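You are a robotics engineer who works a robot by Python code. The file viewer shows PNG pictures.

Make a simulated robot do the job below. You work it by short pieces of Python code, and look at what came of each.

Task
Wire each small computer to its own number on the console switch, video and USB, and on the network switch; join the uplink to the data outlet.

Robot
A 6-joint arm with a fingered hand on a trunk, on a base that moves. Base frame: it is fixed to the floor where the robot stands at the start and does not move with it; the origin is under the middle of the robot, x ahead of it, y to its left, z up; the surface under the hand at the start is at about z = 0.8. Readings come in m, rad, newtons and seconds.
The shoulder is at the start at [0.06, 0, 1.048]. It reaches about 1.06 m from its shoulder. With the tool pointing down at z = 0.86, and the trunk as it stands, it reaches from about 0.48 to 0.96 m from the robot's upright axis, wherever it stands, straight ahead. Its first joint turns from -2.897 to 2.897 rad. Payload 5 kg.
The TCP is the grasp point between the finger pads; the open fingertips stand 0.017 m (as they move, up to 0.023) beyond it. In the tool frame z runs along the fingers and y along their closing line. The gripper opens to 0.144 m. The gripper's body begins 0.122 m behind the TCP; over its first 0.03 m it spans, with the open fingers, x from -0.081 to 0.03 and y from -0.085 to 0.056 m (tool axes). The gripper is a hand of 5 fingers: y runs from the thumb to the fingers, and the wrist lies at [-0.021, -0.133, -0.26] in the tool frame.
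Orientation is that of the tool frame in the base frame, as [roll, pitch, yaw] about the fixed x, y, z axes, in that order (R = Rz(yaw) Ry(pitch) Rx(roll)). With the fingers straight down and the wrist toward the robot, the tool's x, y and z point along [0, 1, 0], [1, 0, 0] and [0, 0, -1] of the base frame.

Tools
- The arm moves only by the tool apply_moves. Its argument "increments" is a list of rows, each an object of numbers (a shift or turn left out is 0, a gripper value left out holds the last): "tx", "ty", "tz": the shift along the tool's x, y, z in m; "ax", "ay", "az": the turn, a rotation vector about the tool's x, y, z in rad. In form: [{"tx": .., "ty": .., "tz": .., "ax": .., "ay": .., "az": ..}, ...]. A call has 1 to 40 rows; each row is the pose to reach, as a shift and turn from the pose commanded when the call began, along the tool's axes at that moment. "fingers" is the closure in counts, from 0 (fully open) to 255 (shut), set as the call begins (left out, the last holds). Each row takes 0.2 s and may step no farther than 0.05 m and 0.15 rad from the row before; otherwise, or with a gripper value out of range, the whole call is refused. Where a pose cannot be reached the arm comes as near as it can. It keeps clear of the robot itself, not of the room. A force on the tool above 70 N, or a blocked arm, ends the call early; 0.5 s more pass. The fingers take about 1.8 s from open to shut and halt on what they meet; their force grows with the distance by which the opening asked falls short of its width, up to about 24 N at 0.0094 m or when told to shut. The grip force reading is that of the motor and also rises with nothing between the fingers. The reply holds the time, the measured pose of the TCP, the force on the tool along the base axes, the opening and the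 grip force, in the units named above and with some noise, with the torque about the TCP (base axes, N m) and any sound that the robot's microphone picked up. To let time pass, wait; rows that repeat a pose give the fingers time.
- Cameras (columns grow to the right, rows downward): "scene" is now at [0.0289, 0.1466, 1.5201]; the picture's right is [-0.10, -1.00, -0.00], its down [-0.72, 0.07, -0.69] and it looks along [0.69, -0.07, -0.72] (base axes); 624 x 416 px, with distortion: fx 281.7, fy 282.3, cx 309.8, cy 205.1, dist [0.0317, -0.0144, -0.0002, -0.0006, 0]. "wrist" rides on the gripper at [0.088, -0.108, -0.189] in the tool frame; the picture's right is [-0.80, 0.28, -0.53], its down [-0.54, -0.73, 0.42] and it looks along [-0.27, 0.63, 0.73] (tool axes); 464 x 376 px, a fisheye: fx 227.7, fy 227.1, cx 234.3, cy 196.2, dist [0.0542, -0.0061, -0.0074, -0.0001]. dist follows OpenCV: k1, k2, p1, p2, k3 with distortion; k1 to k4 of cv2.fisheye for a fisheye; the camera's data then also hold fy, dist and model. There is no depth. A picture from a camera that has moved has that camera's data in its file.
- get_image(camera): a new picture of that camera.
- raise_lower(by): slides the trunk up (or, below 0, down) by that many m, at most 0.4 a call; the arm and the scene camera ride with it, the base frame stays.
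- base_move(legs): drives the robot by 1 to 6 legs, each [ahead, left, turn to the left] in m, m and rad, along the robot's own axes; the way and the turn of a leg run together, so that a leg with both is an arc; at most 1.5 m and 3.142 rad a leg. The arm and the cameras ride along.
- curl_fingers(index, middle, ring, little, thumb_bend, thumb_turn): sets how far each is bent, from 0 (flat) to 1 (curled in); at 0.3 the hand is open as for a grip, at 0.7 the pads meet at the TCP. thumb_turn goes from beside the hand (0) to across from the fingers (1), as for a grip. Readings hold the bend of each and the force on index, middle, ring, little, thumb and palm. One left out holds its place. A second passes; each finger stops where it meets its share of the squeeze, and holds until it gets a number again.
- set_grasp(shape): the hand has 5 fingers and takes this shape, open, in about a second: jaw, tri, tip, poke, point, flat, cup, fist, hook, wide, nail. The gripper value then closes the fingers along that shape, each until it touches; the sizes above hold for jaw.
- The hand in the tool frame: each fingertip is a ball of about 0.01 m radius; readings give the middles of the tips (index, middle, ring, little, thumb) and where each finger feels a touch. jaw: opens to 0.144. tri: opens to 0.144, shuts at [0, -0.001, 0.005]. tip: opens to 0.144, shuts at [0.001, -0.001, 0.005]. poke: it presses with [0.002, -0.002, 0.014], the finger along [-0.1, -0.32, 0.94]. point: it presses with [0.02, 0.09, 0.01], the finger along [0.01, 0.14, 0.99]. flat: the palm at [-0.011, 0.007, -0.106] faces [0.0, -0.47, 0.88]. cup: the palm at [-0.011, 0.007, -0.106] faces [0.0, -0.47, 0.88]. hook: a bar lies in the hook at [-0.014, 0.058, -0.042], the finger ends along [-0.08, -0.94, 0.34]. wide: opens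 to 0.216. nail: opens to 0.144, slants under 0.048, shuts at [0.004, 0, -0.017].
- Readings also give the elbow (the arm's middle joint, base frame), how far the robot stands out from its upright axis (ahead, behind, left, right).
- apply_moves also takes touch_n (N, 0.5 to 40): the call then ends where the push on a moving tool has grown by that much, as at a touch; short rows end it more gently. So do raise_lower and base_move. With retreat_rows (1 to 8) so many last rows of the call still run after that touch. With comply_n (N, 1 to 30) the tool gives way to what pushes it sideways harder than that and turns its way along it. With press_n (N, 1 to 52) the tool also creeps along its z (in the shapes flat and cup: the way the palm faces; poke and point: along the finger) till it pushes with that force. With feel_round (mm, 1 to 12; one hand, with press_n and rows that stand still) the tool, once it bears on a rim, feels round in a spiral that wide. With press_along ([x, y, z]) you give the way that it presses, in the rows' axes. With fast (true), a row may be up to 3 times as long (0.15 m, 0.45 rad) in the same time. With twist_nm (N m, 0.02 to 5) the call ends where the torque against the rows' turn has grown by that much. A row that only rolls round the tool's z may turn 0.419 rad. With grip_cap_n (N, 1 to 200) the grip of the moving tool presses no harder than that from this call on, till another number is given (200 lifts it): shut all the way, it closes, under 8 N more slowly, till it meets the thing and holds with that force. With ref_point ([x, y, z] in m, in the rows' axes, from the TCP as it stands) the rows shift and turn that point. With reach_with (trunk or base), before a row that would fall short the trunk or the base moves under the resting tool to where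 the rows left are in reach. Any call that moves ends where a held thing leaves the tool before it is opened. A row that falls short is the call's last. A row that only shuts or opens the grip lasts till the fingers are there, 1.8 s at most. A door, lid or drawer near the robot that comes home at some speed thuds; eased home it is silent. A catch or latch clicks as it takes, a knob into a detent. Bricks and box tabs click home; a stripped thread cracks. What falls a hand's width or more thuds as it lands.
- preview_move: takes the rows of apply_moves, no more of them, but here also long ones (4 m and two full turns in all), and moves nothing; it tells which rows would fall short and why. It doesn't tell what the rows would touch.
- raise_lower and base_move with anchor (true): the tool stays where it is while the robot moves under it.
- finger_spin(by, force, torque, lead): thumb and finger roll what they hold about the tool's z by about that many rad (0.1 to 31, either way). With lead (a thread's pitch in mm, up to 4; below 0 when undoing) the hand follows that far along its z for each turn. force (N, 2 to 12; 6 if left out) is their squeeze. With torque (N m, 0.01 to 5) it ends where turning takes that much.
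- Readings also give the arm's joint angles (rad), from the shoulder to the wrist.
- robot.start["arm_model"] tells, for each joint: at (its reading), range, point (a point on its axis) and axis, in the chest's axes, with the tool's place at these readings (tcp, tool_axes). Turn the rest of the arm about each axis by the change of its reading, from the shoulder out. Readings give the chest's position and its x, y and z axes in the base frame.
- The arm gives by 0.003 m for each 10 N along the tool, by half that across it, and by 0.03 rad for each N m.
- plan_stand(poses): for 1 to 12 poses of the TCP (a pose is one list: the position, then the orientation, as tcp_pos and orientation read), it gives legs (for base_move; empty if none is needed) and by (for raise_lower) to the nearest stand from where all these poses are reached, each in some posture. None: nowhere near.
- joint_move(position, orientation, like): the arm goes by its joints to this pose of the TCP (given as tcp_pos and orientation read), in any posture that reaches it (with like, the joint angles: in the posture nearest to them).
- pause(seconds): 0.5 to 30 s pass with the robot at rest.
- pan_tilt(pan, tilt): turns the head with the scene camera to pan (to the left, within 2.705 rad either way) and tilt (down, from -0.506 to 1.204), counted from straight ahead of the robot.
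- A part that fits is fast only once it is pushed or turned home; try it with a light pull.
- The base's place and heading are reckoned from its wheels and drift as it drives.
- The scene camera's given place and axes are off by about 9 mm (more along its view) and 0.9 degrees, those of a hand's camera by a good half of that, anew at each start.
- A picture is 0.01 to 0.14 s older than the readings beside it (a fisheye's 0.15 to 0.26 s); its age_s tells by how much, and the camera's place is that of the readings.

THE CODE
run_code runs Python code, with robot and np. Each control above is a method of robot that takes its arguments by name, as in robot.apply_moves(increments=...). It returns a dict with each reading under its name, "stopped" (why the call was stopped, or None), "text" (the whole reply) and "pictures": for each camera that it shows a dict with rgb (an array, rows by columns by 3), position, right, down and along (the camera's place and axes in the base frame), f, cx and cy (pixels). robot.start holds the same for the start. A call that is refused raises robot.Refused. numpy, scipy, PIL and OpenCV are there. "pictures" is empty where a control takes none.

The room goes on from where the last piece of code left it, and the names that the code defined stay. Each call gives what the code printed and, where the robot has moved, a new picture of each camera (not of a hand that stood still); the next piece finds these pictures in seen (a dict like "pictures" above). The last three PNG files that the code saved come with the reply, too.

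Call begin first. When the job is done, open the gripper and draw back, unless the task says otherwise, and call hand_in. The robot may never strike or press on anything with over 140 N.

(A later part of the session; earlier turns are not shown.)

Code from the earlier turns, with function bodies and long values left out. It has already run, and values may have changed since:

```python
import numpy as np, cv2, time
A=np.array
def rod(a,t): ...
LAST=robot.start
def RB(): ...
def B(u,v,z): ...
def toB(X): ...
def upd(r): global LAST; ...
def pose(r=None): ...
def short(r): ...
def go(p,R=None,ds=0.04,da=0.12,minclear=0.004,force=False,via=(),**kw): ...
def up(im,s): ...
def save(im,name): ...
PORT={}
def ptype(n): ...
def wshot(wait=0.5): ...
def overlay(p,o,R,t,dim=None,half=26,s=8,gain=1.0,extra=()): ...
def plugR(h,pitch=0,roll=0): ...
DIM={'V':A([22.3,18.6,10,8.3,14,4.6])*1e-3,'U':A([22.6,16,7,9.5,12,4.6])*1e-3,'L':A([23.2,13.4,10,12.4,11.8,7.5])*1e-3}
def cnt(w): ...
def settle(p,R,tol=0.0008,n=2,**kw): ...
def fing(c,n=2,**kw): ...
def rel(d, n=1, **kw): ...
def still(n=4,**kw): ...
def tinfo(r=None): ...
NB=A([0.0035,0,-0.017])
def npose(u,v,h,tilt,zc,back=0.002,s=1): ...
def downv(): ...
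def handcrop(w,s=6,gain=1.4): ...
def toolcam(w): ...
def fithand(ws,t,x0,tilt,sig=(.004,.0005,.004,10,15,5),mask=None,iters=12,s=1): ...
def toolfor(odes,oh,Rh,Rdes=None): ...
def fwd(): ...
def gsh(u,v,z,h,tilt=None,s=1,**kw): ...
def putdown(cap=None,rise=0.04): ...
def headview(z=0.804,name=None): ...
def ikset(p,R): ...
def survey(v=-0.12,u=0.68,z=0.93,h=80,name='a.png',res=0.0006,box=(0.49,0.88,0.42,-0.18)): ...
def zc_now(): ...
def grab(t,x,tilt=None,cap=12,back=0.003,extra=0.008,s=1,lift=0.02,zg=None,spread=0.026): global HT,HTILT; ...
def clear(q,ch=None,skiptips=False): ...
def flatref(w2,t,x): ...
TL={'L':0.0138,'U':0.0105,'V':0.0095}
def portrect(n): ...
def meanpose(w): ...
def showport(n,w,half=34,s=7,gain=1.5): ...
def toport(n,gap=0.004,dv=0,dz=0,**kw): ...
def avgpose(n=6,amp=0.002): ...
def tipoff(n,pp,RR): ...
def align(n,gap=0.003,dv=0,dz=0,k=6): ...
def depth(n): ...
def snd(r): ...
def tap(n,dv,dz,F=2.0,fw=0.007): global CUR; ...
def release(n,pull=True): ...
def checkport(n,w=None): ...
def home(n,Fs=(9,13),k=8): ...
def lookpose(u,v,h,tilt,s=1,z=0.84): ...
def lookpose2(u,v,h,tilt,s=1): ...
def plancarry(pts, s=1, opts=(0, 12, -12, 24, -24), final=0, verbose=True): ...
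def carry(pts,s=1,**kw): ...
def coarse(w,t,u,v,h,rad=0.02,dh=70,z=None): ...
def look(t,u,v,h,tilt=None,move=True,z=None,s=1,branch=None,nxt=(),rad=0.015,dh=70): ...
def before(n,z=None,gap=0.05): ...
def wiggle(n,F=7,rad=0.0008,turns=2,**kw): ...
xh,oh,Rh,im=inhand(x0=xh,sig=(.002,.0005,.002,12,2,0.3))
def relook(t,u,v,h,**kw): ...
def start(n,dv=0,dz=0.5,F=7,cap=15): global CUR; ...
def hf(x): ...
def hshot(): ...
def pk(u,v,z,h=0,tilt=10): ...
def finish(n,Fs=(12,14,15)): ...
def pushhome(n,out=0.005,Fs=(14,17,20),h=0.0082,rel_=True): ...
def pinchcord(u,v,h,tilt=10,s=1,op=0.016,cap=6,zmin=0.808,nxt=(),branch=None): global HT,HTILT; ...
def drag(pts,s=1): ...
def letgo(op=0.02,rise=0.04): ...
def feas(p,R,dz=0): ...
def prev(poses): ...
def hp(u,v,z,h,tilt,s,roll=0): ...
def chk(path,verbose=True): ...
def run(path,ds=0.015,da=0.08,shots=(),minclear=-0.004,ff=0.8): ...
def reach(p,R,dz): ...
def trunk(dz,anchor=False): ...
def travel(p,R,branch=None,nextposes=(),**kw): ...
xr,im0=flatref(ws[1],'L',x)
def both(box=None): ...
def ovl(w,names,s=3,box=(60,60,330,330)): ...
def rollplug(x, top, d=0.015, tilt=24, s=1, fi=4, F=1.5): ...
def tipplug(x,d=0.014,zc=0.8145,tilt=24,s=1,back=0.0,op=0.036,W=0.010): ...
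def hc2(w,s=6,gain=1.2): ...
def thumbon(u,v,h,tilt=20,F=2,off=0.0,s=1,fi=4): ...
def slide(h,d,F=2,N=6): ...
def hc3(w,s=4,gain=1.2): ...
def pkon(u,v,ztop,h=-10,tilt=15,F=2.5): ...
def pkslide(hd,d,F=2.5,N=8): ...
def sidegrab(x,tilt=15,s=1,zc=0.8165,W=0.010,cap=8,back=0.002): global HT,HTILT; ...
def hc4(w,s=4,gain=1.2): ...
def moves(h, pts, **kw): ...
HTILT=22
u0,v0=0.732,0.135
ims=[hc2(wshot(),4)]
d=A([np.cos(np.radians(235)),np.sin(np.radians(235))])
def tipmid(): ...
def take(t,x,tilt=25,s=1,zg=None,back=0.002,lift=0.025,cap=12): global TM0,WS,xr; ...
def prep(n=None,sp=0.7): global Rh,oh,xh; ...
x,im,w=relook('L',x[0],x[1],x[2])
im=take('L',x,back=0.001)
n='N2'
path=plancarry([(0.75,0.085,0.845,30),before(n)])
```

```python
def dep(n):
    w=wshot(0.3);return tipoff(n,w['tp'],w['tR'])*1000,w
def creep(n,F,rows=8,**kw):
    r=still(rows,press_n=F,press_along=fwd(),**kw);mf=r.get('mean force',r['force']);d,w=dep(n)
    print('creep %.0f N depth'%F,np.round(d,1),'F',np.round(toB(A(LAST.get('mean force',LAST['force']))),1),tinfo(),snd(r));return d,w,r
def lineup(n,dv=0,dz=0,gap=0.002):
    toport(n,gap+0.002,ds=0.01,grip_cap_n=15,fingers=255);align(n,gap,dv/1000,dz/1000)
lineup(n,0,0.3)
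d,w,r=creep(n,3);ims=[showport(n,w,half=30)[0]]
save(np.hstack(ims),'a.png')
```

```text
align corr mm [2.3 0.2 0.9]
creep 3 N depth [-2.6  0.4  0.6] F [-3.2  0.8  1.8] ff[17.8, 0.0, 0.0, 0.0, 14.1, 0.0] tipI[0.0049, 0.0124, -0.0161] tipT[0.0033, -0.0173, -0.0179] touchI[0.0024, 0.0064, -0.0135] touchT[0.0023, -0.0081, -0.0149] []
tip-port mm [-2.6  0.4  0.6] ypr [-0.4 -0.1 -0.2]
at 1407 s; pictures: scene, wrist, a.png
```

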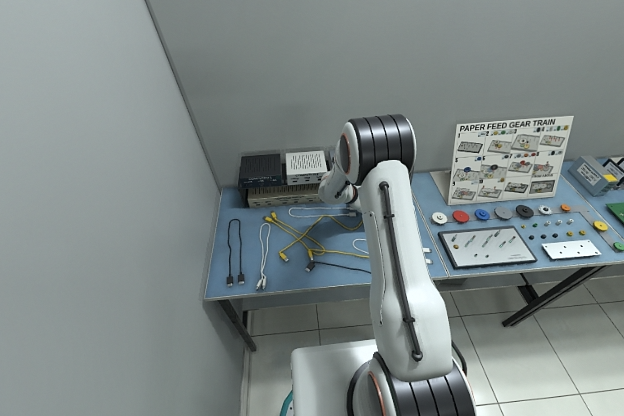

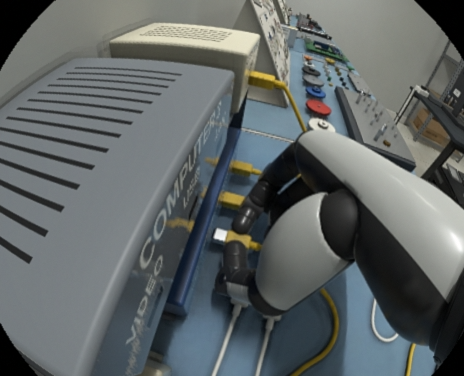

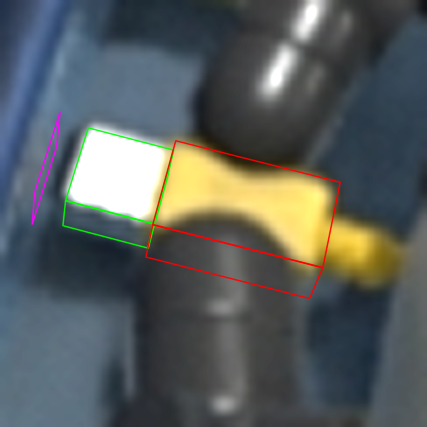

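```python
rel([-0.008,0,0],n=4);r=still(3);print('back',short(r),tinfo())
def lowtest(dv=0,gap=0.0015,roll=0,tilt=0):
    p,R=toolfor(PORT[n]+B(-TL[HT]-gap,dv,0.011),oh,Rh);o=p+R@oh
    Q=rod(RB()[:,0],np.radians(roll))@rod(RB()[:,1],np.radians(-tilt));R=Q@R;p=o-R@oh
    go(p+B(-0.006,0,0),R,ds=0.005,minclear=-0.006);go(p,R,ds=0.003,minclear=-0.006);f0=np.mean([still(1)['finger forces'][0] for i in range(3)]);out=[]
    for k in range(13):
        r=rel([0,0,-0.001]);r=still(3);F=toB(A(r['mean force']));out.append((round(11-k-1),round(F[2],1),round(r['finger forces'][0]-f0,1)))
        if F[2]>1.3: break
    print('dv',dv,'roll',roll,out[-4:],np.round(depth(n),1),np.round(F,1),np.round(r['torque'],3),tinfo());rel([0,0,0.008])
lowtest()
lowtest(dv=0.003)
lowtest(roll=-6)
```

```text
back B[0.8333 0.0567 0.8087] F[-0.5  0.2  0.5] w0.0074 ff15.3 st=None  ff[13.7, 0.1, 0.1, 0.0, 13.7, 0.1] tipI[0.0049, 0.0124, -0.0161] tipT[0.0033, -0.0173, -0.0179] touchI[0.0029, 0.0064, -0.0141] touchT[0.0018, -0.008, -0.0149]
dv 0 roll 0 [(6, np.float64(0.3), np.float64(0.2)), (5, np.float64(-0.1), np.float64(-0.4)), (4, np.float64(0.3), np.float64(0.1)), (3, np.float64(1.5), np.float64(1.9))] [-0.4  0.8  2.5] [-0.8  0.   1.5] [-0.04  0.   -0.05] ff[15.7, 0.1, 0.0, 0.0, 13.7, 0.0] tipI[0.0049, 0.0124, -0.0161] tipT[0.0037, -0.0167, -0.0181] touchI[0.0031, 0.006, -0.0133] touchT[0.0027, -0.008, -0.0146]
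dv 0.003 roll 0 [(1, np.float64(-0.3), np.float64(0.0)), (0, np.float64(-0.2), np.float64(0.3)), (-1, np.float64(-0.1), np.float64(0.6)), (-2, np.float64(0.8), np.float64(2.1))] [-0.9  5.  -0.4] [-1.4  0.7  0.8] [-0.08 -0.02 -0.07] ff[15.6, 0.0, 0.0, 0.1, 13.9, 0.0] tipI[0.0049, 0.0124, -0.0161] tipT[0.0037, -0.0167, -0.0181] touchI[0.0018, 0.0063, -0.0133] touchT[0.0026, -0.0085, -0.0151]
dv 0 roll -6 [(1, np.float64(-0.2), np.float64(-0.9)), (0, np.float64(-0.2), np.float64(-0.9)), (-1, np.float64(-0.4), np.float64(-0.8)), (-2, np.float64(0.9), np.float64(0.6))] [-0.5  0.  -2.2] [-0.4  0.4  0.9] [-0.09  0.02 -0.05] ff[14.0, 0.1, 0.0, 0.1, 12.8, 0.1] tipI[0.0049, 0.0124, -0.0161] tipT[0.0025, -0.0163, -0.0183] touchI[0.0027, 0.006, -0.014] touchT[0.0025, -0.0081, -0.0147]
at 1460 s; pictures: scene, wrist
```

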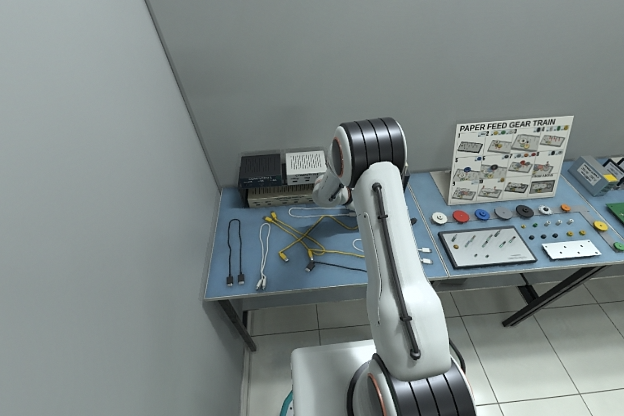

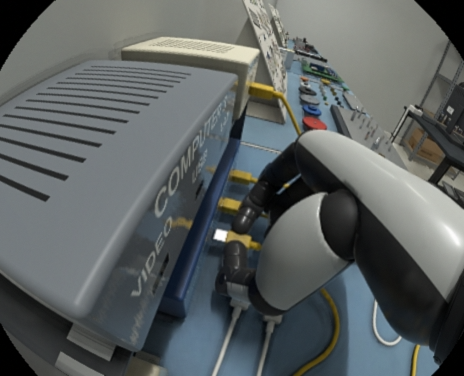

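```python
def lineup(n,dv=0,dz=0,gap=0.002,roll=0,cap=15):
    p,R=toolfor(PORT[n]+B(-TL[HT]-gap-0.002,dv/1000,dz/1000),oh,Rh);o=p+R@oh
    R=rod(RB()[:,0],np.radians(roll))@R;p=o-R@oh
    go(p,R,ds=0.006,minclear=-0.006,grip_cap_n=cap,fingers=255);align(n,gap,dv/1000,dz/1000)
rel([-0.01,0,0],n=2);im1=prep(n)
lineup(n,0,0.5,roll=-4)
d,w,r=creep(n,3,rows=10);ims=[showport(n,w,half=30)[0]]
save(np.hstack(ims),'a.png')
```

```text
hand [-0.     -0.0011 -0.0123  4.1332 -1.1616  0.2589] ref [ 0.0002 -0.0009 -0.0119  5.4651 -0.1868  0.0962] ff[12.6, 0.0, 0.0, 0.0, 12.6, 0.1] tipI[0.0049, 0.0124, -0.0161] tipT[0.0025, -0.0163, -0.0183] touchI[0.0031, 0.0057, -0.0137] touchT[0.0024, -0.0079, -0.0148]
align corr mm [1.9 1.2 0.2]
creep 3 N depth [ 3.1 -0.3  1.6] F [-3.2  1.3  1.5] ff[14.2, 0.0, 0.0, 0.0, 13.7, 0.0] tipI[0.0049, 0.0124, -0.0161] tipT[0.0025, -0.0163, -0.0183] touchI[0.0032, 0.0061, -0.014] touchT[0.002, -0.0082, -0.0138] []
tip-port mm [ 3.1 -0.3  1.6] ypr [-0.2 -0.1 -4.2]
at 1469 s; pictures: scene, wrist, a.png
```

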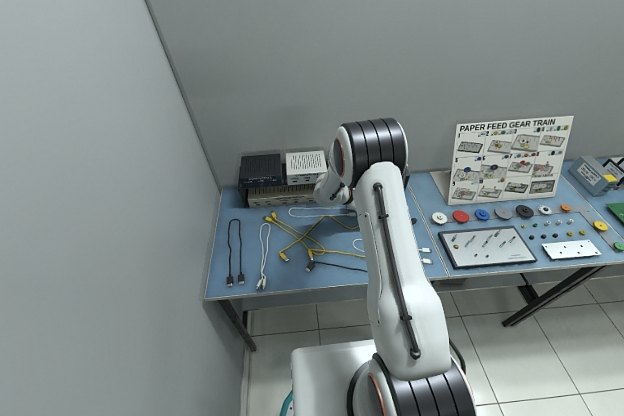

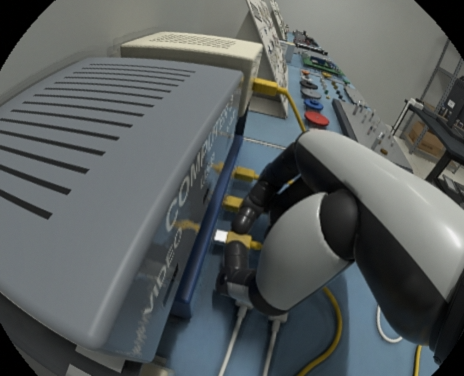

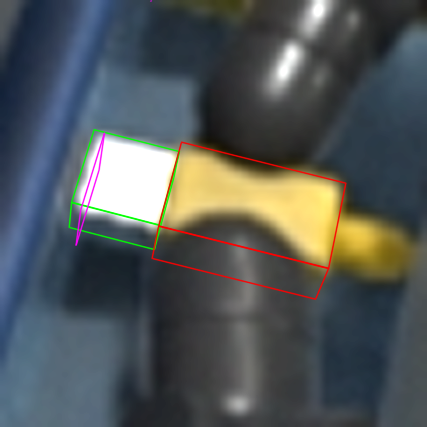

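```python
ims=[]
for F in (5,7):
    d,w,r=creep(n,F,rows=8,comply_n=1);ims.append(showport(n,w,half=30)[0])
save(np.hstack(ims),'a.png')
```

```text
creep 5 N depth [ 2.9 -0.4  1.8] F [-5.5  0.3  0.1] ff[13.3, 0.0, 0.0, 0.0, 13.5, 0.1] tipI[0.0049, 0.0124, -0.0161] tipT[0.0017, -0.0156, -0.018] touchI[0.0023, 0.0058, -0.0128] touchT[0.0014, -0.008, -0.0145] []
tip-port mm [ 2.9 -0.4  1.8] ypr [-0.3 -0.  -4.2]
creep 7 N depth [ 3.2 -0.4  1.8] F [-6.4  0.2  0.9] ff[14.1, 0.1, 0.2, 0.0, 13.7, 0.0] tipI[0.0049, 0.0124, -0.0161] tipT[0.0017, -0.0156, -0.018] touchI[0.002, 0.0059, -0.0128] touchT[0.0007, -0.0079, -0.0135] []
tip-port mm [ 3.2 -0.4  1.8] ypr [-0.3 -0.  -4.2]
at 1474 s; pictures: scene, wrist, a.png
```

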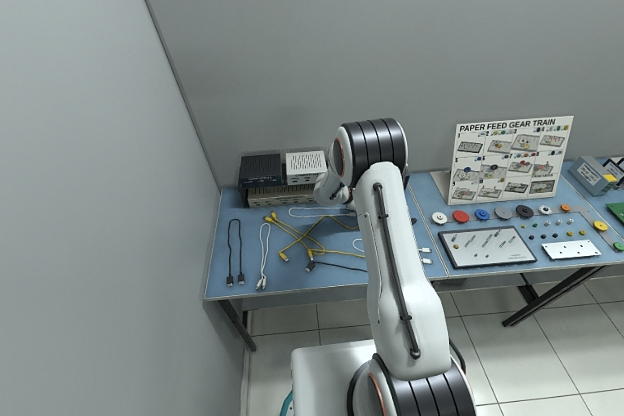

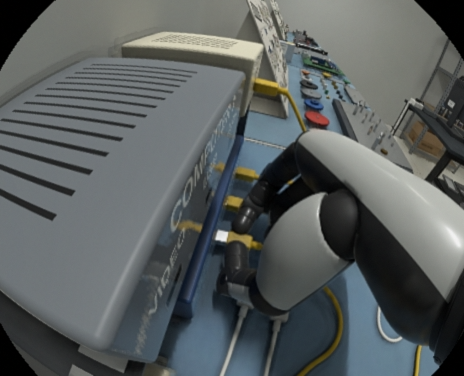

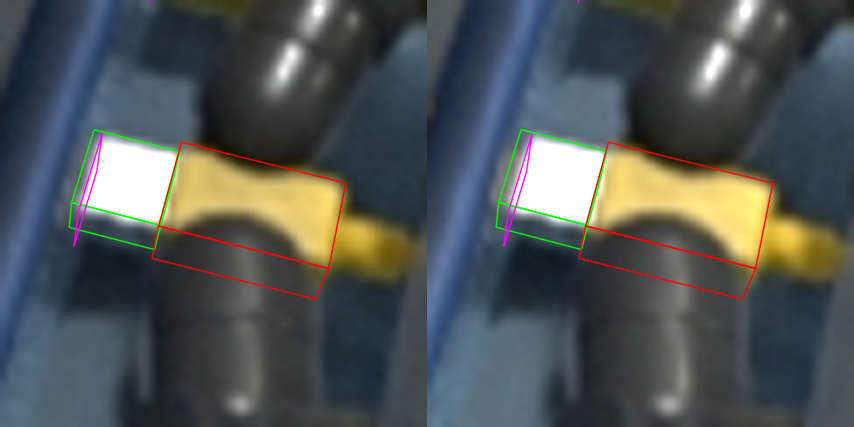

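```python
def turn(axis,deg,F=7,N=8,pt=None,**kw):
    # turn about a bench axis through the plug's tip while pressing
    p0,R0=pose();pt=oh+Rh[:,0]*TL[HT] if pt is None else pt;a=R0.T@RB()[:,axis]*np.radians(deg)
    rows=[dict(ax=float(a[0]*k/N),ay=float(a[1]*k/N),az=float(a[2]*k/N)) for k in list(range(1,N+1))+[N,N]]
    r=upd(robot.apply_moves(increments=rows,ref_point=[float(c) for c in pt],press_n=F,press_along=fwd(),**kw));d,w=dep(n)
    print('turn',axis,deg,'depth',np.round(d,1),'F',np.round(toB(A(LAST.get('mean force',LAST['force']))),1),tinfo(),snd(r));return d,w,r
ims=[]
for k in range(2):
    d,w,r=turn(0,2.0);ims.append(showport(n,w,half=30)[0])
    if d[0]>6: break
save(np.hstack(ims),'a.png')
```

```text
turn 0 2.0 depth [ 5.2 -0.3  2.3] F [-6.3  1.   2.7] ff[16.8, 0.0, 0.0, 0.1, 14.3, 0.1] tipI[0.0049, 0.0124, -0.0161] tipT[0.0017, -0.0156, -0.018] touchI[0.0012, 0.0064, -0.013] touchT[0.0013, -0.0073, -0.0143] []
tip-port mm [ 5.2 -0.3  2.3] ypr [-0.2  0.2 -2.4]
turn 0 2.0 depth [7.1 0.6 2.1] F [-6.2  1.1  2.8] ff[17.9, 0.1, 0.0, 0.0, 13.9, 0.0] tipI[0.0049, 0.0124, -0.0161] tipT[0.0017, -0.0156, -0.018] touchI[0.0021, 0.006, -0.0128] touchT[0.0006, -0.0088, -0.0134] []
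tip-port mm [7.1 0.6 2.1] ypr [-0.3  0.2 -0.6]
at 1480 s; pictures: scene, wrist, a.png
```

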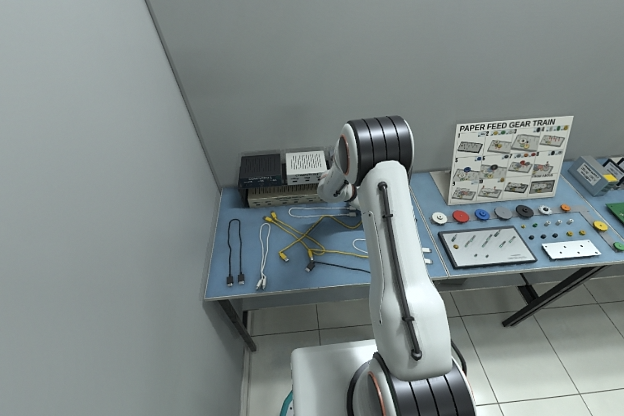

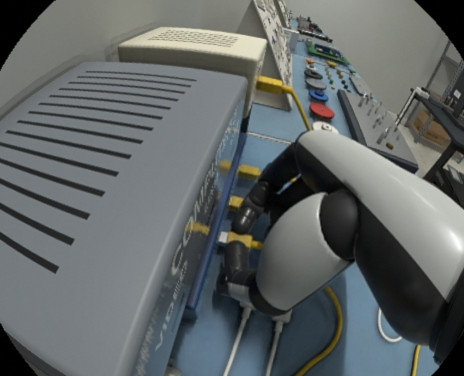

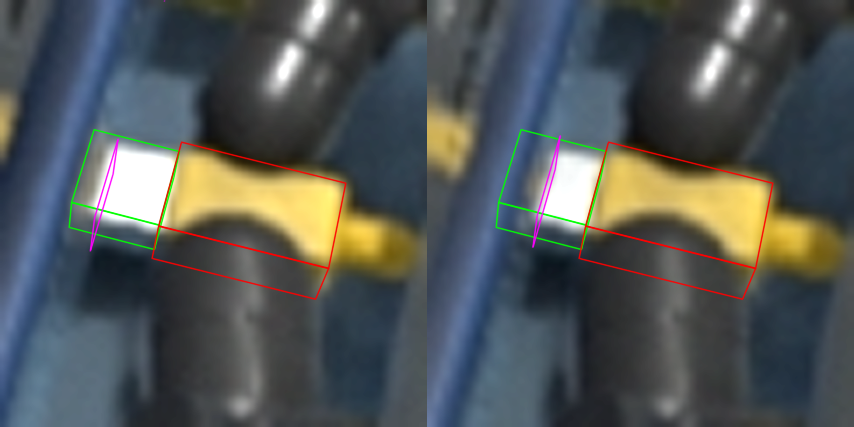

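```python
def unpinch(t):
    if abs(toB(A(LAST.get('mean force',LAST['force'])))[0])>2.5: still(3,press_n=1,press_along=fwd())
    r=moves(0,[(0,0,0),(0,-0.001,0.001),(0,-0.002,0.002),(0,-0.002,0.003),(0,-0.002,0.003)],fingers=cnt(DIM[t][1]+0.003),grip_cap_n=200);print('open',short(r),tinfo())
def fork(n,out=0.005,Fs=(13,16,19),h=0.0082,rel_=True):
    t=ptype(n);b=toB(PORT[n])
    ub=0.8625-out-DIM[t][0]-0.0125
    rel([ub-toB(pose()[0]+pose()[1]@NB)[0],0,0.001],n=4,touch_n=6)
    p,R=npose(ub,b[1]-0.0005,0,HTILT,b[2]+h,back=0);go(p,R,ds=0.004,minclear=-0.004);settle(p,R)
    ims=[checkport(n)];r=still(6,fingers=255,grip_cap_n=8);print('boot',short(r),tinfo());ims.append(checkport(n));got=False
    for F in Fs:
        r=still(10,press_n=F,press_along=fwd(),comply_n=1);print(F,'ball u %.4f'%toB(pose()[0]+pose()[1]@NB)[0],short(r),tinfo(),snd(r))
        if snd(r): got=True;break
    if got and rel_:
        r=still(5,press_n=15,press_along=fwd(),comply_n=1);print('ball u %.4f'%toB(pose()[0]+pose()[1]@NB)[0],snd(r))
        still(3,press_n=1,press_along=fwd());r=moves(0,[(0,0,0),(-0.001,-0.001,0.002),(-0.002,-0.001,0.005),(-0.003,-0.001,0.012),(-0.004,-0.001,0.02)],fingers=cnt(0.012),grip_cap_n=200)
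        r=rel([-0.03,0,0.015],n=3);print('clear',short(r),snd(r))
    ims.append(checkport(n));return got,np.hstack(ims)
unpinch('L');got,im=fork(n,out=0.0075);save(im,'a.png');print(got)
```

```text
open B[0.8504 0.06   0.8118] F[ 0.  -0.8  0.8] w0.0139 ff0.0 st=None  ff[0.8, 0.1, 0.0, 0.0, 0.0, 0.1] tipI[0.0048, 0.0171, -0.0157] tipT[0.0014, -0.0189, -0.0177] touchI[-0.0011, 0.0404, -0.0112] touchTNone
boot B[0.8247 0.0573 0.8103] F[-1.3 -0.7 -0.2] w0.0000 ff7.5 st=None  ff[7.3, 0.0, 0.0, 0.0, 7.5, 0.1] tipI[0.0054, 0.0085, -0.015] tipT[0.0028, -0.0121, -0.0172] touchI[0.0027, 0.0014, -0.0077] touchT[0.0022, -0.0046, -0.0075]
13 ball u 0.8285 B[0.8325 0.058  0.8093] F[-9.8 -2.2  0.6] w0.0000 ff8.0 st=None  ff[16.0, 0.1, 0.0, 0.0, 8.2, 0.1] tipI[0.0054, 0.0085, -0.015] tipT[0.0028, -0.0121, -0.0172] touchI[0.0052, 0.0022, -0.0076] touchT[0.0016, -0.004, -0.0083] ['heard: snap']
ball u 0.8284 []
clear B[0.7983 0.0596 0.8431] F[ 0.2  0.3 -0.1] w0.0125 ff0.1 st=None  []
True
at 1498 s; pictures: scene, wrist, a.png
```

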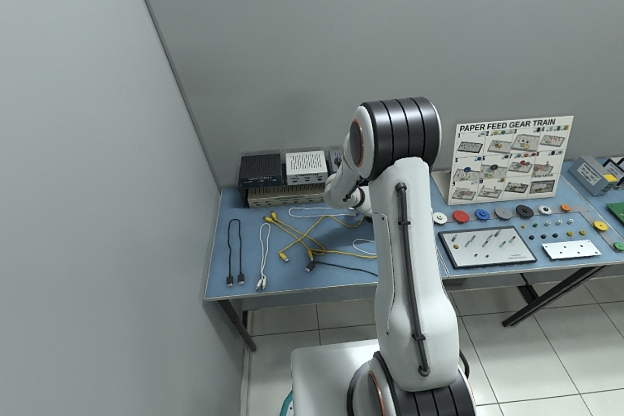

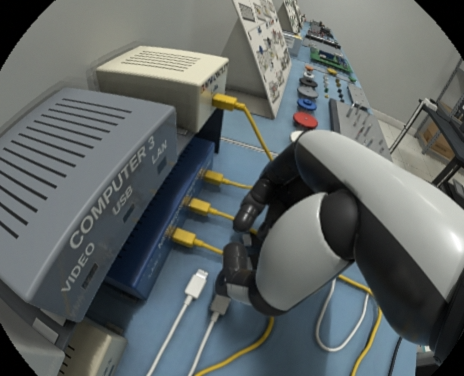

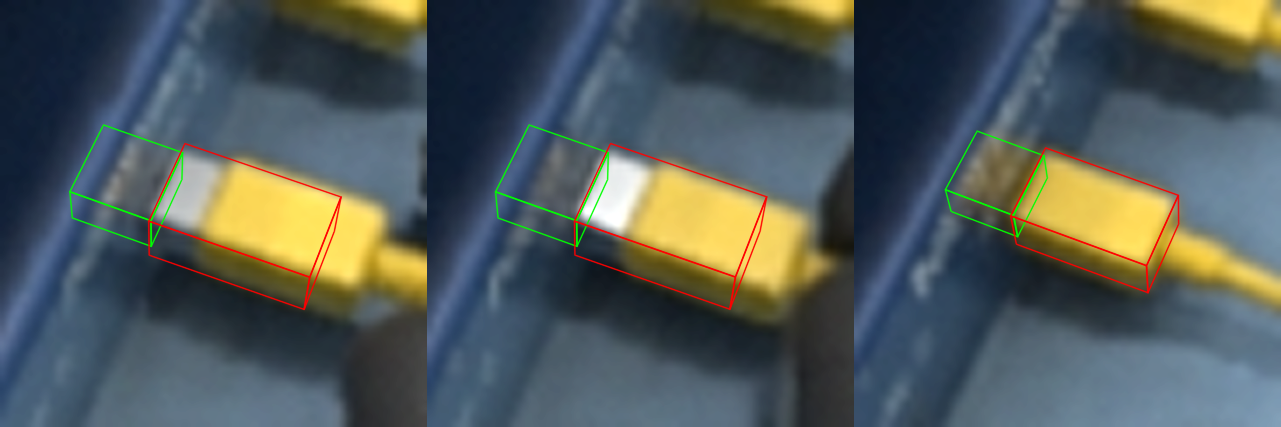

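```python
rel([-0.04,0.03,0.05],n=3)
for args in [dict(v=0.22,u=0.66,z=0.87,h=60),dict(v=0.22,u=0.68,z=0.88,h=50)]:
    try: w=survey(box=(0.54,0.86,0.48,0.08),res=0.0004,**args);break
    except RuntimeError as e: print(e)
print(LAST['joint angles'])
for h in (185,150,120,90):
    print(h,[np.round(q,2).tolist() for q in ikset(*npose(0.64,0.285,h,25,0.815))])
```

```text
[-0.117, 0.379, 0.0, 2.47, 0.642, -0.489, 0.321]
185 [[0.02, 0.99, 0.0, 1.49, -2.07, -1.46, 1.64], [0.02, 0.99, 0.0, 1.49, 0.23, 1.46, -2.34]]
150 [[0.14, 0.84, 0.0, 1.84, -1.8, -1.06, 1.54], [0.14, 0.84, 0.0, 1.84, 0.77, 1.06, -2.17]]
120 [[0.16, 0.71, 0.0, 2.15, -1.28, -0.81, 1.28], [0.16, 0.71, 0.0, 2.15, 1.44, 0.81, -2.28]]
90 [[0.05, 0.63, 0.0, 2.39, -0.41, -0.77, 0.96], [0.05, 0.63, 0.0, 2.39, 2.33, 0.77, -2.59]]
at 1502 s; pictures: scene, wrist, a.png
```

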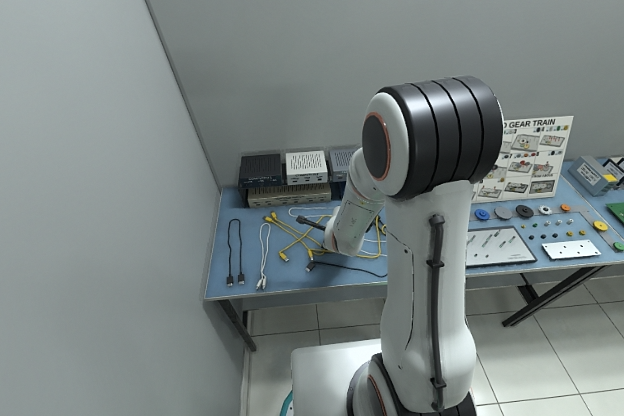

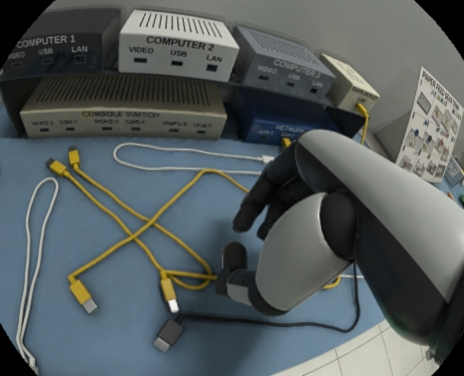

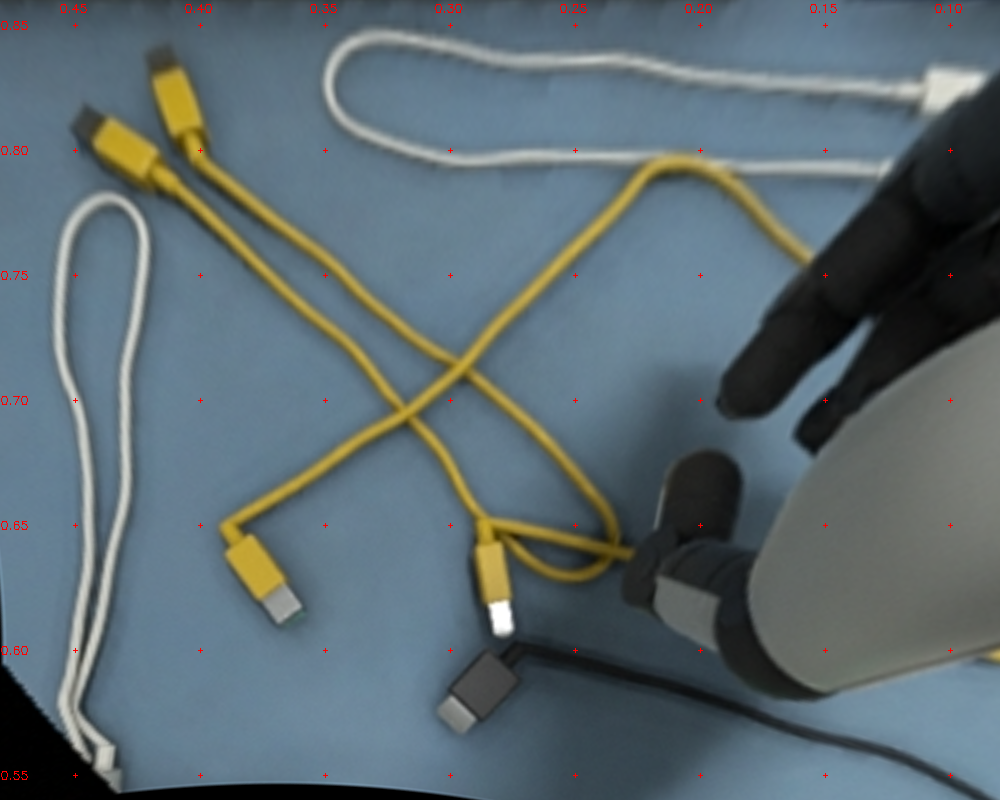

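```python
im=pinchcord(0.6355,0.208,80,tilt=22,op=0.016,cap=10,branch=-1)
ims=[]
def hc5(w,s=4,gain=1.2): return np.clip(up(w['rgb'][190:280,125:255],s).astype(float)*gain,0,255).astype(np.uint8)
for k in range(3):
    rel([-0.003,0,0.024],n=8);ims.append(hc5(wshot()))
save(im,'b.png');save(np.hstack(ims),'a.png');print(LAST['joint angles'],toB(pose()[0]+pose()[1]@NB))
```

```text
down zc 0.8124 ff[0.0, 0.0, 0.0, 0.0, 0.7, 0.0] tipI[0.0044, 0.0177, -0.0156] tipT[0.0026, -0.019, -0.0181] touchINone touchT[-0.0015, -0.0111, -0.0072]
shut B[0.6368 0.2113 0.7946] F[-0.6  0.3  1.6] w0.0002 ff9.8 st=None  ff[0.7, 0.0, 0.0, 0.1, 0.6, 0.0] tipI[0.005, 0.0076, -0.0151] tipT[0.003, -0.0108, -0.0182] touchI[-0.0006, -0.0009, -0.0076] touchT[-0.001, -0.0031, -0.0073]
[0.173, 0.347, 0.0, 2.536, -0.473, -0.593, 0.969] [0.6276 0.2085 0.882 ]
at 1519 s; pictures: scene, wrist, b.png, a.png
```

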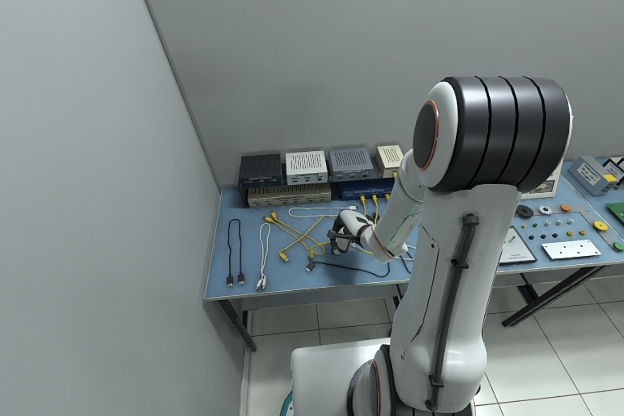

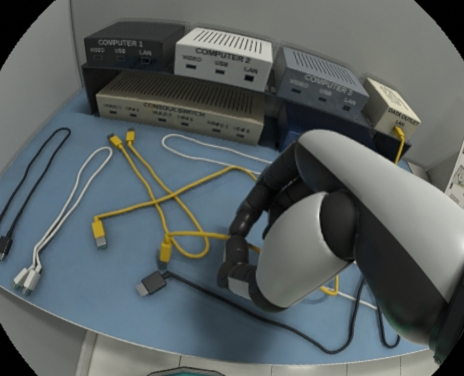

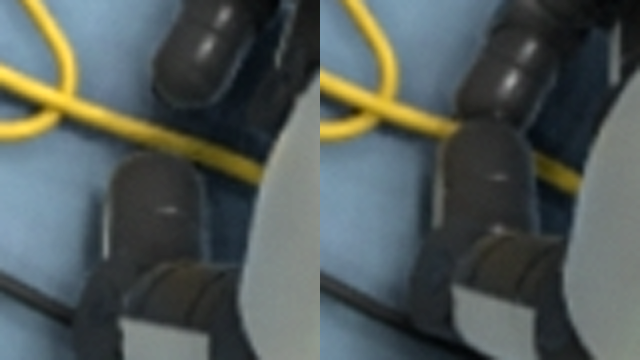

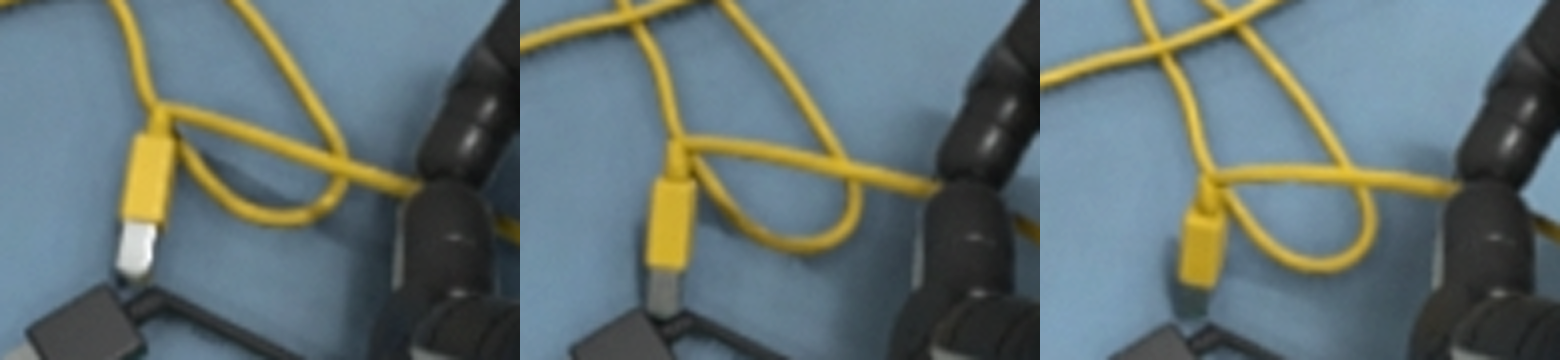

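```python
ims=[]
rel([0.003,0,0.035],n=12);ims.append(hc5(wshot()))
HTILT=22;gsh(0.675,0.165,0.915,85,ds=0.004);robot.pause(seconds=1.5);still(1);w=wshot();ims.append(hc5(w));h=hshot()
save(np.hstack(ims),'a.png');save(both(),'b.png')
```

```text
at 1529 s; pictures: scene, wrist, a.png, b.png
```

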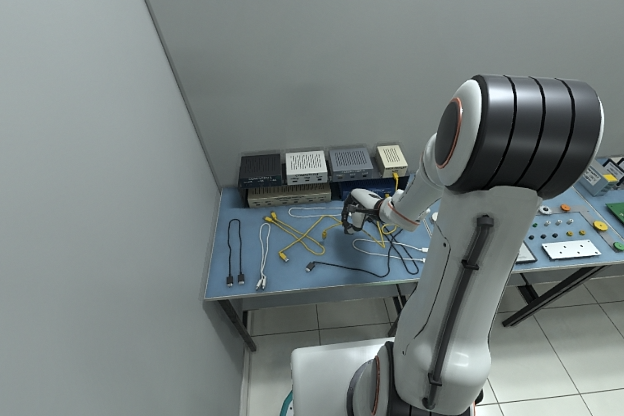

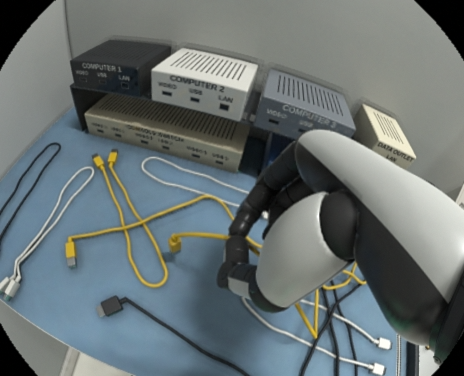

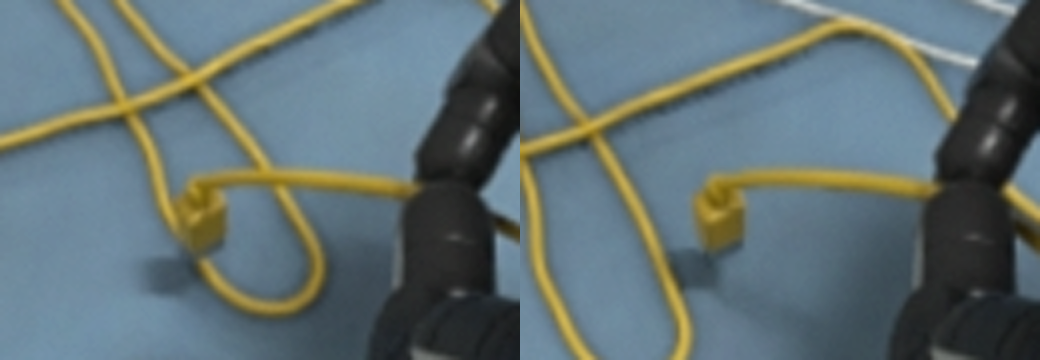

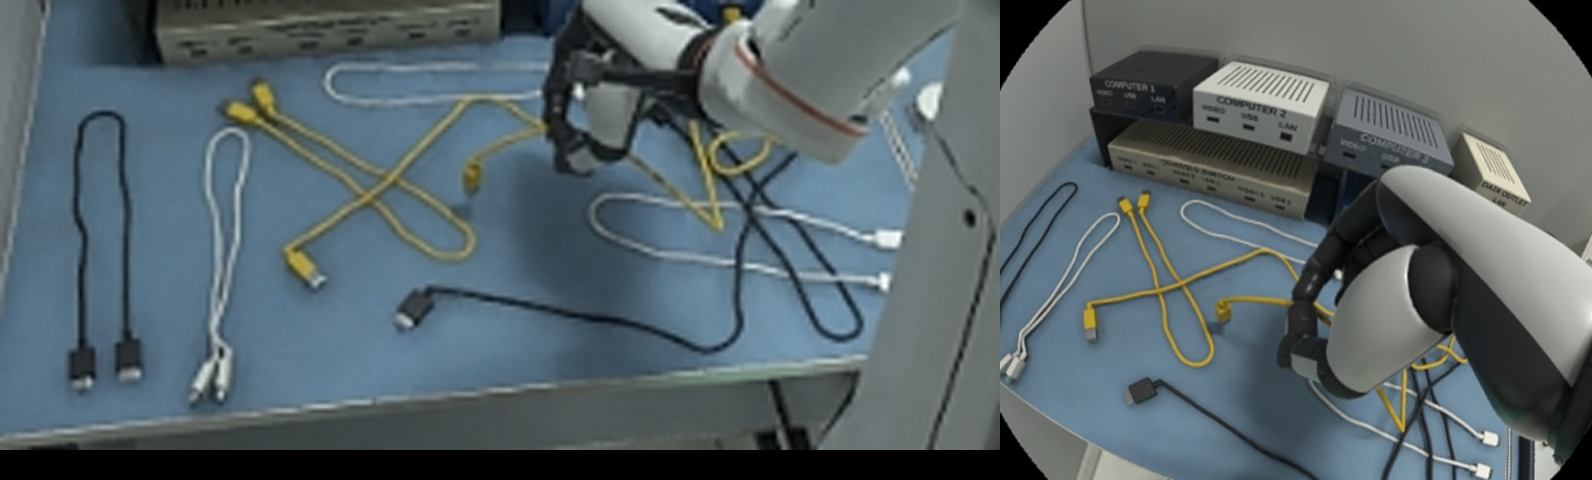

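```python
def lay(u0,v0,h,hd,steps,ims=True):
    d=-A([np.cos(np.radians(hd)),np.sin(np.radians(hd))]);out=[]
    for k,(s_,z) in enumerate(steps):
        gsh(u0+d[0]*s_,v0+d[1]*s_,z,h,ds=0.004,minclear=-0.006)
        if ims and k>=len(steps)-3: out.append(hc5(wshot()))
    return np.hstack(out)
gsh(0.665,0.150,0.915,88,ds=0.004);robot.pause(seconds=1);still(1)
im=lay(0.665,0.150,88,100,[(0,0.897),(0.010,0.888),(0.025,0.872),(0.04,0.845),(0.052,0.817)]);save(im,'a.png')
letgo(0.012,0.04)
x,im,w=look('L',0.668,0.195,98,tilt=25,branch=-1);save(im,'b.png')
```

```text
plug [  0.6685   0.1969 114.9437] coarse [  0.668   0.197 108.   ] 0.62 [0.375, 0.613, 0.0, 2.243, -1.136, -0.749, 1.267]
at 1549 s; pictures: scene, wrist, a.png, b.png
```

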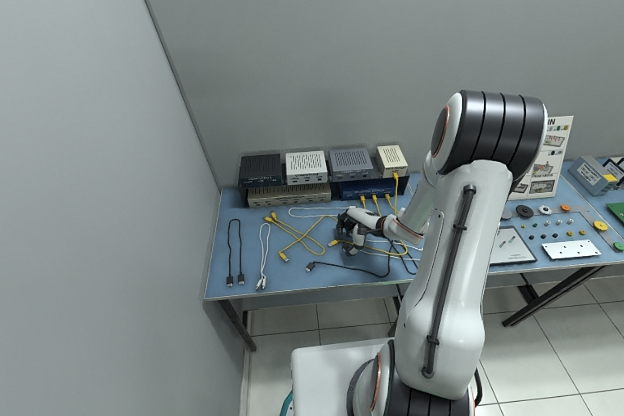

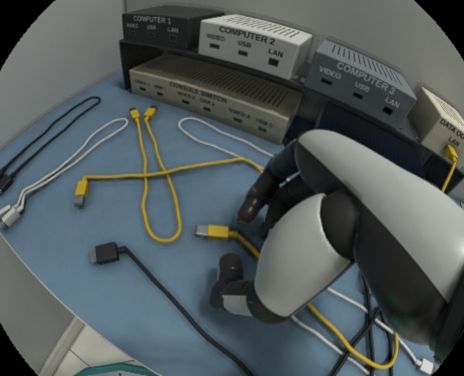

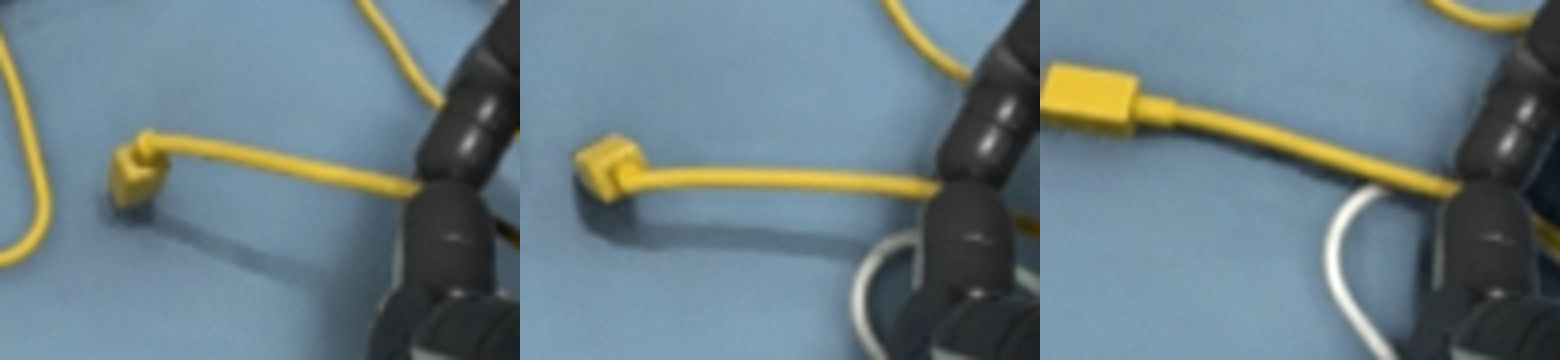

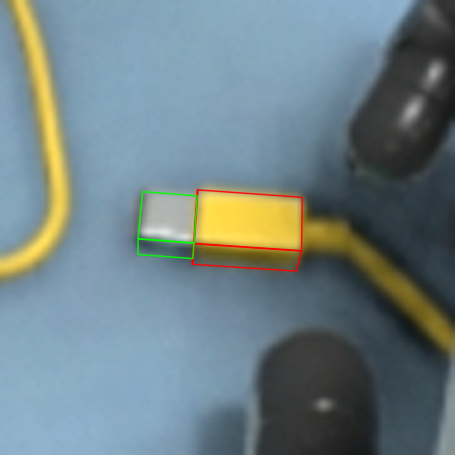

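```python
def takeboot(t,x,tilt=25,behind=0.0100,cap=12,lift=0.025,zg=None,op=0.015):
    global xr,TM0,WS,HT,HTILT
    HT=t;HTILT=tilt;zg=zg or 0.8120
    p,R=npose(*x,tilt,0.83,back=DIM[t][0]/2+behind);p=p+plugR(x[2])[:,1]*(-0.0013)
    go(p,R,fingers=cnt(op),grip_cap_n=200,da=0.06);settle(p,R)
    r=rel([0,0,-(zc_now()-0.808)],n=10,touch_n=2.5);r=still(3,press_n=1.5,press_along=downv());zc=zc_now();print('down zc %.4f'%zc,tinfo())
    rel([0,0,max(zg-zc,0.0004)]);w1=wshot()
    r=still(8,fingers=255,grip_cap_n=cap);print('shut zc %.4f'%zc_now(),short(r),tinfo());w2=wshot();TM0=tipmid()
    r=rel([0,0,lift],n=5);r=still(3);print('up',short(r),tinfo());WS=(w1,w2,wshot())
    xr,im0=flatref(w2,t,x);print('tipmid',np.round(TM0,4))
    return np.hstack([hc6(w_) for w_ in WS]+[cv2.resize(im0,(360,360))])
def hc6(w,s=5,gain=1.25): return np.clip(up(w['rgb'][200:272,180:256],s).astype(float)*gain,0,255).astype(np.uint8)
x,im,w=relook('L',*x)
im=takeboot('L',x);save(im,'a.png')
xh,sd,(oh,Rh)=fithand([wshot(),wshot()],HT,xr,HTILT,sig=(.002,.0003,.002,5,5,5));print(np.round(xh,4),np.round(sd,4));save(overlay(toolcam(wshot()),oh,Rh,HT,gain=1.3),'b.png')
```

```text
plug [  0.6692   0.1967 115.2865] coarse [  0.668   0.197 104.944] 0.61 [0.346, 0.592, 0.0, 2.262, -1.07, -0.702, 1.176]
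down zc 0.8125 ff[0.0, 0.0, 0.0, 0.1, 0.3, 0.1] tipI[0.0046, 0.0179, -0.0165] tipT[0.0034, -0.0171, -0.0185] touchINone touchT[-0.0031, -0.0101, -0.0068]
shut zc 0.8128 B[0.6777 0.1821 0.7959] F[0.2 0.6 1.9] w0.0032 ff5.3 st=None  ff[6.7, 0.0, 0.0, 0.1, 6.1, 0.1] tipI[0.0048, 0.012, -0.0146] tipT[0.0034, -0.0154, -0.0171] touchI[0.0082, 0.0064, -0.006] touchT[0.0093, -0.0085, -0.0076]
up B[0.6786 0.1838 0.8195] F[-0.7  0.2 -0.3] w0.0033 ff5.0 st=None  ff[6.2, 0.1, 0.1, 0.0, 6.1, 0.1] tipI[0.0052, 0.0107, -0.0151] tipT[0.0034, -0.0154, -0.0171] touchI[0.0087, 0.0059, -0.0059] touchT[0.0098, -0.0074, -0.0076]
flatref [ 0.0197 -0.0028 -0.0018  9.654  -0.1103  0.0868]
tipmid [ 0.0041 -0.0017 -0.0158]
[ 0.019  -0.0022 -0.0011  4.9918 -8.5167 -1.6226] [0.0001 0.0002 0.0004 0.4709 0.7451 0.5199]
at 1565 s; pictures: scene, wrist, a.png, b.png
```

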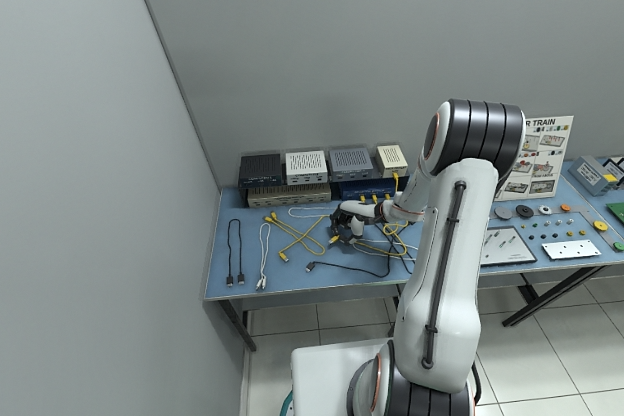

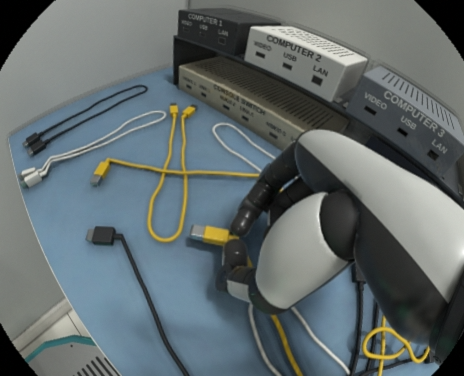

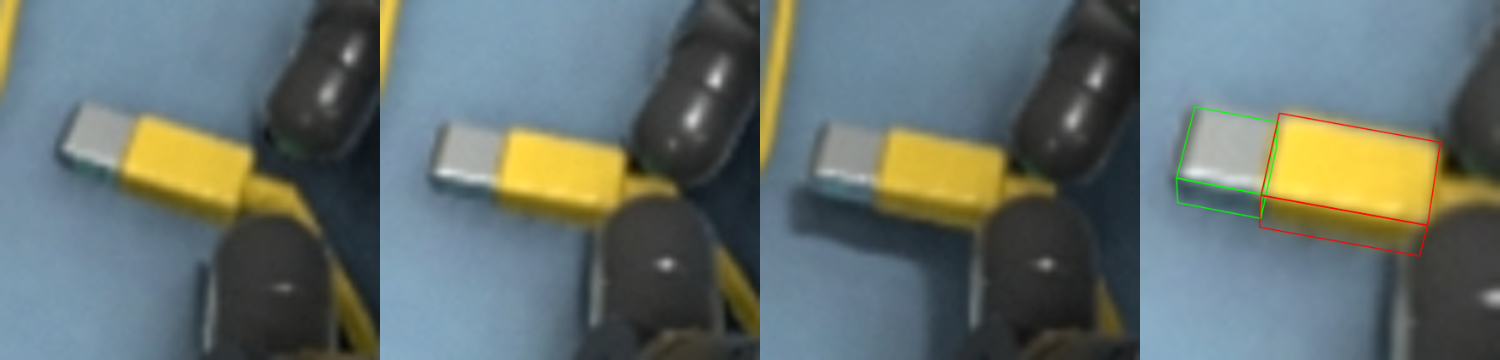

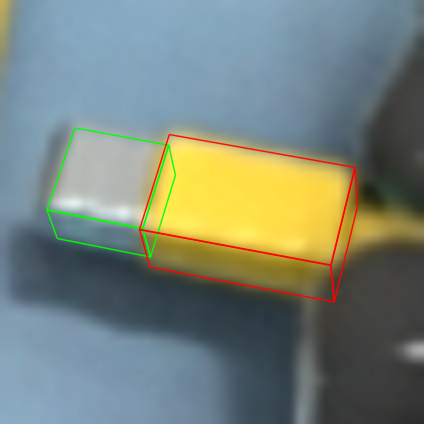

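```python
def setdown(op=0.016,rise=0.02,zc=0.8125):
    r=rel([0,0,zc+0.006-zc_now()],n=6);r=still(8,press_n=2,press_along=downv());print('set zc %.4f'%zc_now(),tinfo())
    fing(cnt(op),n=4,grip_cap_n=200);rel([0,0,rise],n=4)
setdown()
x,im,w=look('L',x[0],x[1],x[2]+5,tilt=25,branch=-1);save(im,'c.png')
im=takeboot('L',x,behind=0.0122);save(im,'a.png')
xh,sd,(oh,Rh)=fithand([wshot(),wshot()],HT,xr,HTILT,sig=(.002,.0003,.002,5,5,5));print(np.round(xh,4),np.round(sd,4));save(overlay(toolcam(wshot()),oh,Rh,HT,gain=1.3),'b.png')
```

```text
set zc 0.8127 ff[5.9, 0.0, 0.0, 0.0, 5.8, 0.1] tipI[0.0057, 0.0121, -0.0154] tipT[0.0034, -0.0154, -0.0171] touchI[0.0093, 0.0059, -0.006] touchT[0.0098, -0.0072, -0.0067]
plug [  0.6672   0.1947 125.256 ] coarse [  0.666   0.195 122.286] 0.61 [0.384, 0.719, 0.0, 1.995, -1.609, -0.915, 1.518]
down zc 0.8132 ff[0.0, 0.1, 0.1, 0.0, 0.8, 0.0] tipI[0.004, 0.0178, -0.0157] tipT[0.0025, -0.0188, -0.0178] touchINone touchT[-0.0022, -0.0112, -0.0058]
shut zc 0.8132 B[0.6799 0.1783 0.7963] F[-0.7  0.5  1.6] w0.0000 ff5.5 st=None  ff[6.6, 0.1, 0.0, 0.0, 4.2, 0.0] tipI[0.0045, 0.0131, -0.0148] tipT[0.003, -0.0076, -0.0184] touchI[0.0043, 0.0065, -0.0081] touchT[0.0038, -0.0001, -0.0066]
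up B[0.6798 0.18   0.8204] F[-0.1 -0.5  0.4] w0.0000 ff5.3 st=None  ff[6.0, 0.0, 0.1, 0.0, 4.2, 0.0] tipI[0.0045, 0.0131, -0.0148] tipT[0.003, -0.0076, -0.0184] touchI[0.0038, 0.0059, -0.0076] touchT[0.0028, 0.0, -0.0066]
flatref [ 0.0228  0.0029 -0.0011  3.1839  0.0806 -0.0795]
tipmid [ 0.0038  0.0028 -0.0166]
[ 0.0228  0.0034 -0.0006 -1.5078 -0.9643 -0.5269] [0.0001 0.0002 0.0004 0.6158 1.0097 0.5902]
at 1586 s; pictures: scene, wrist, c.png, a.png, b.png
```

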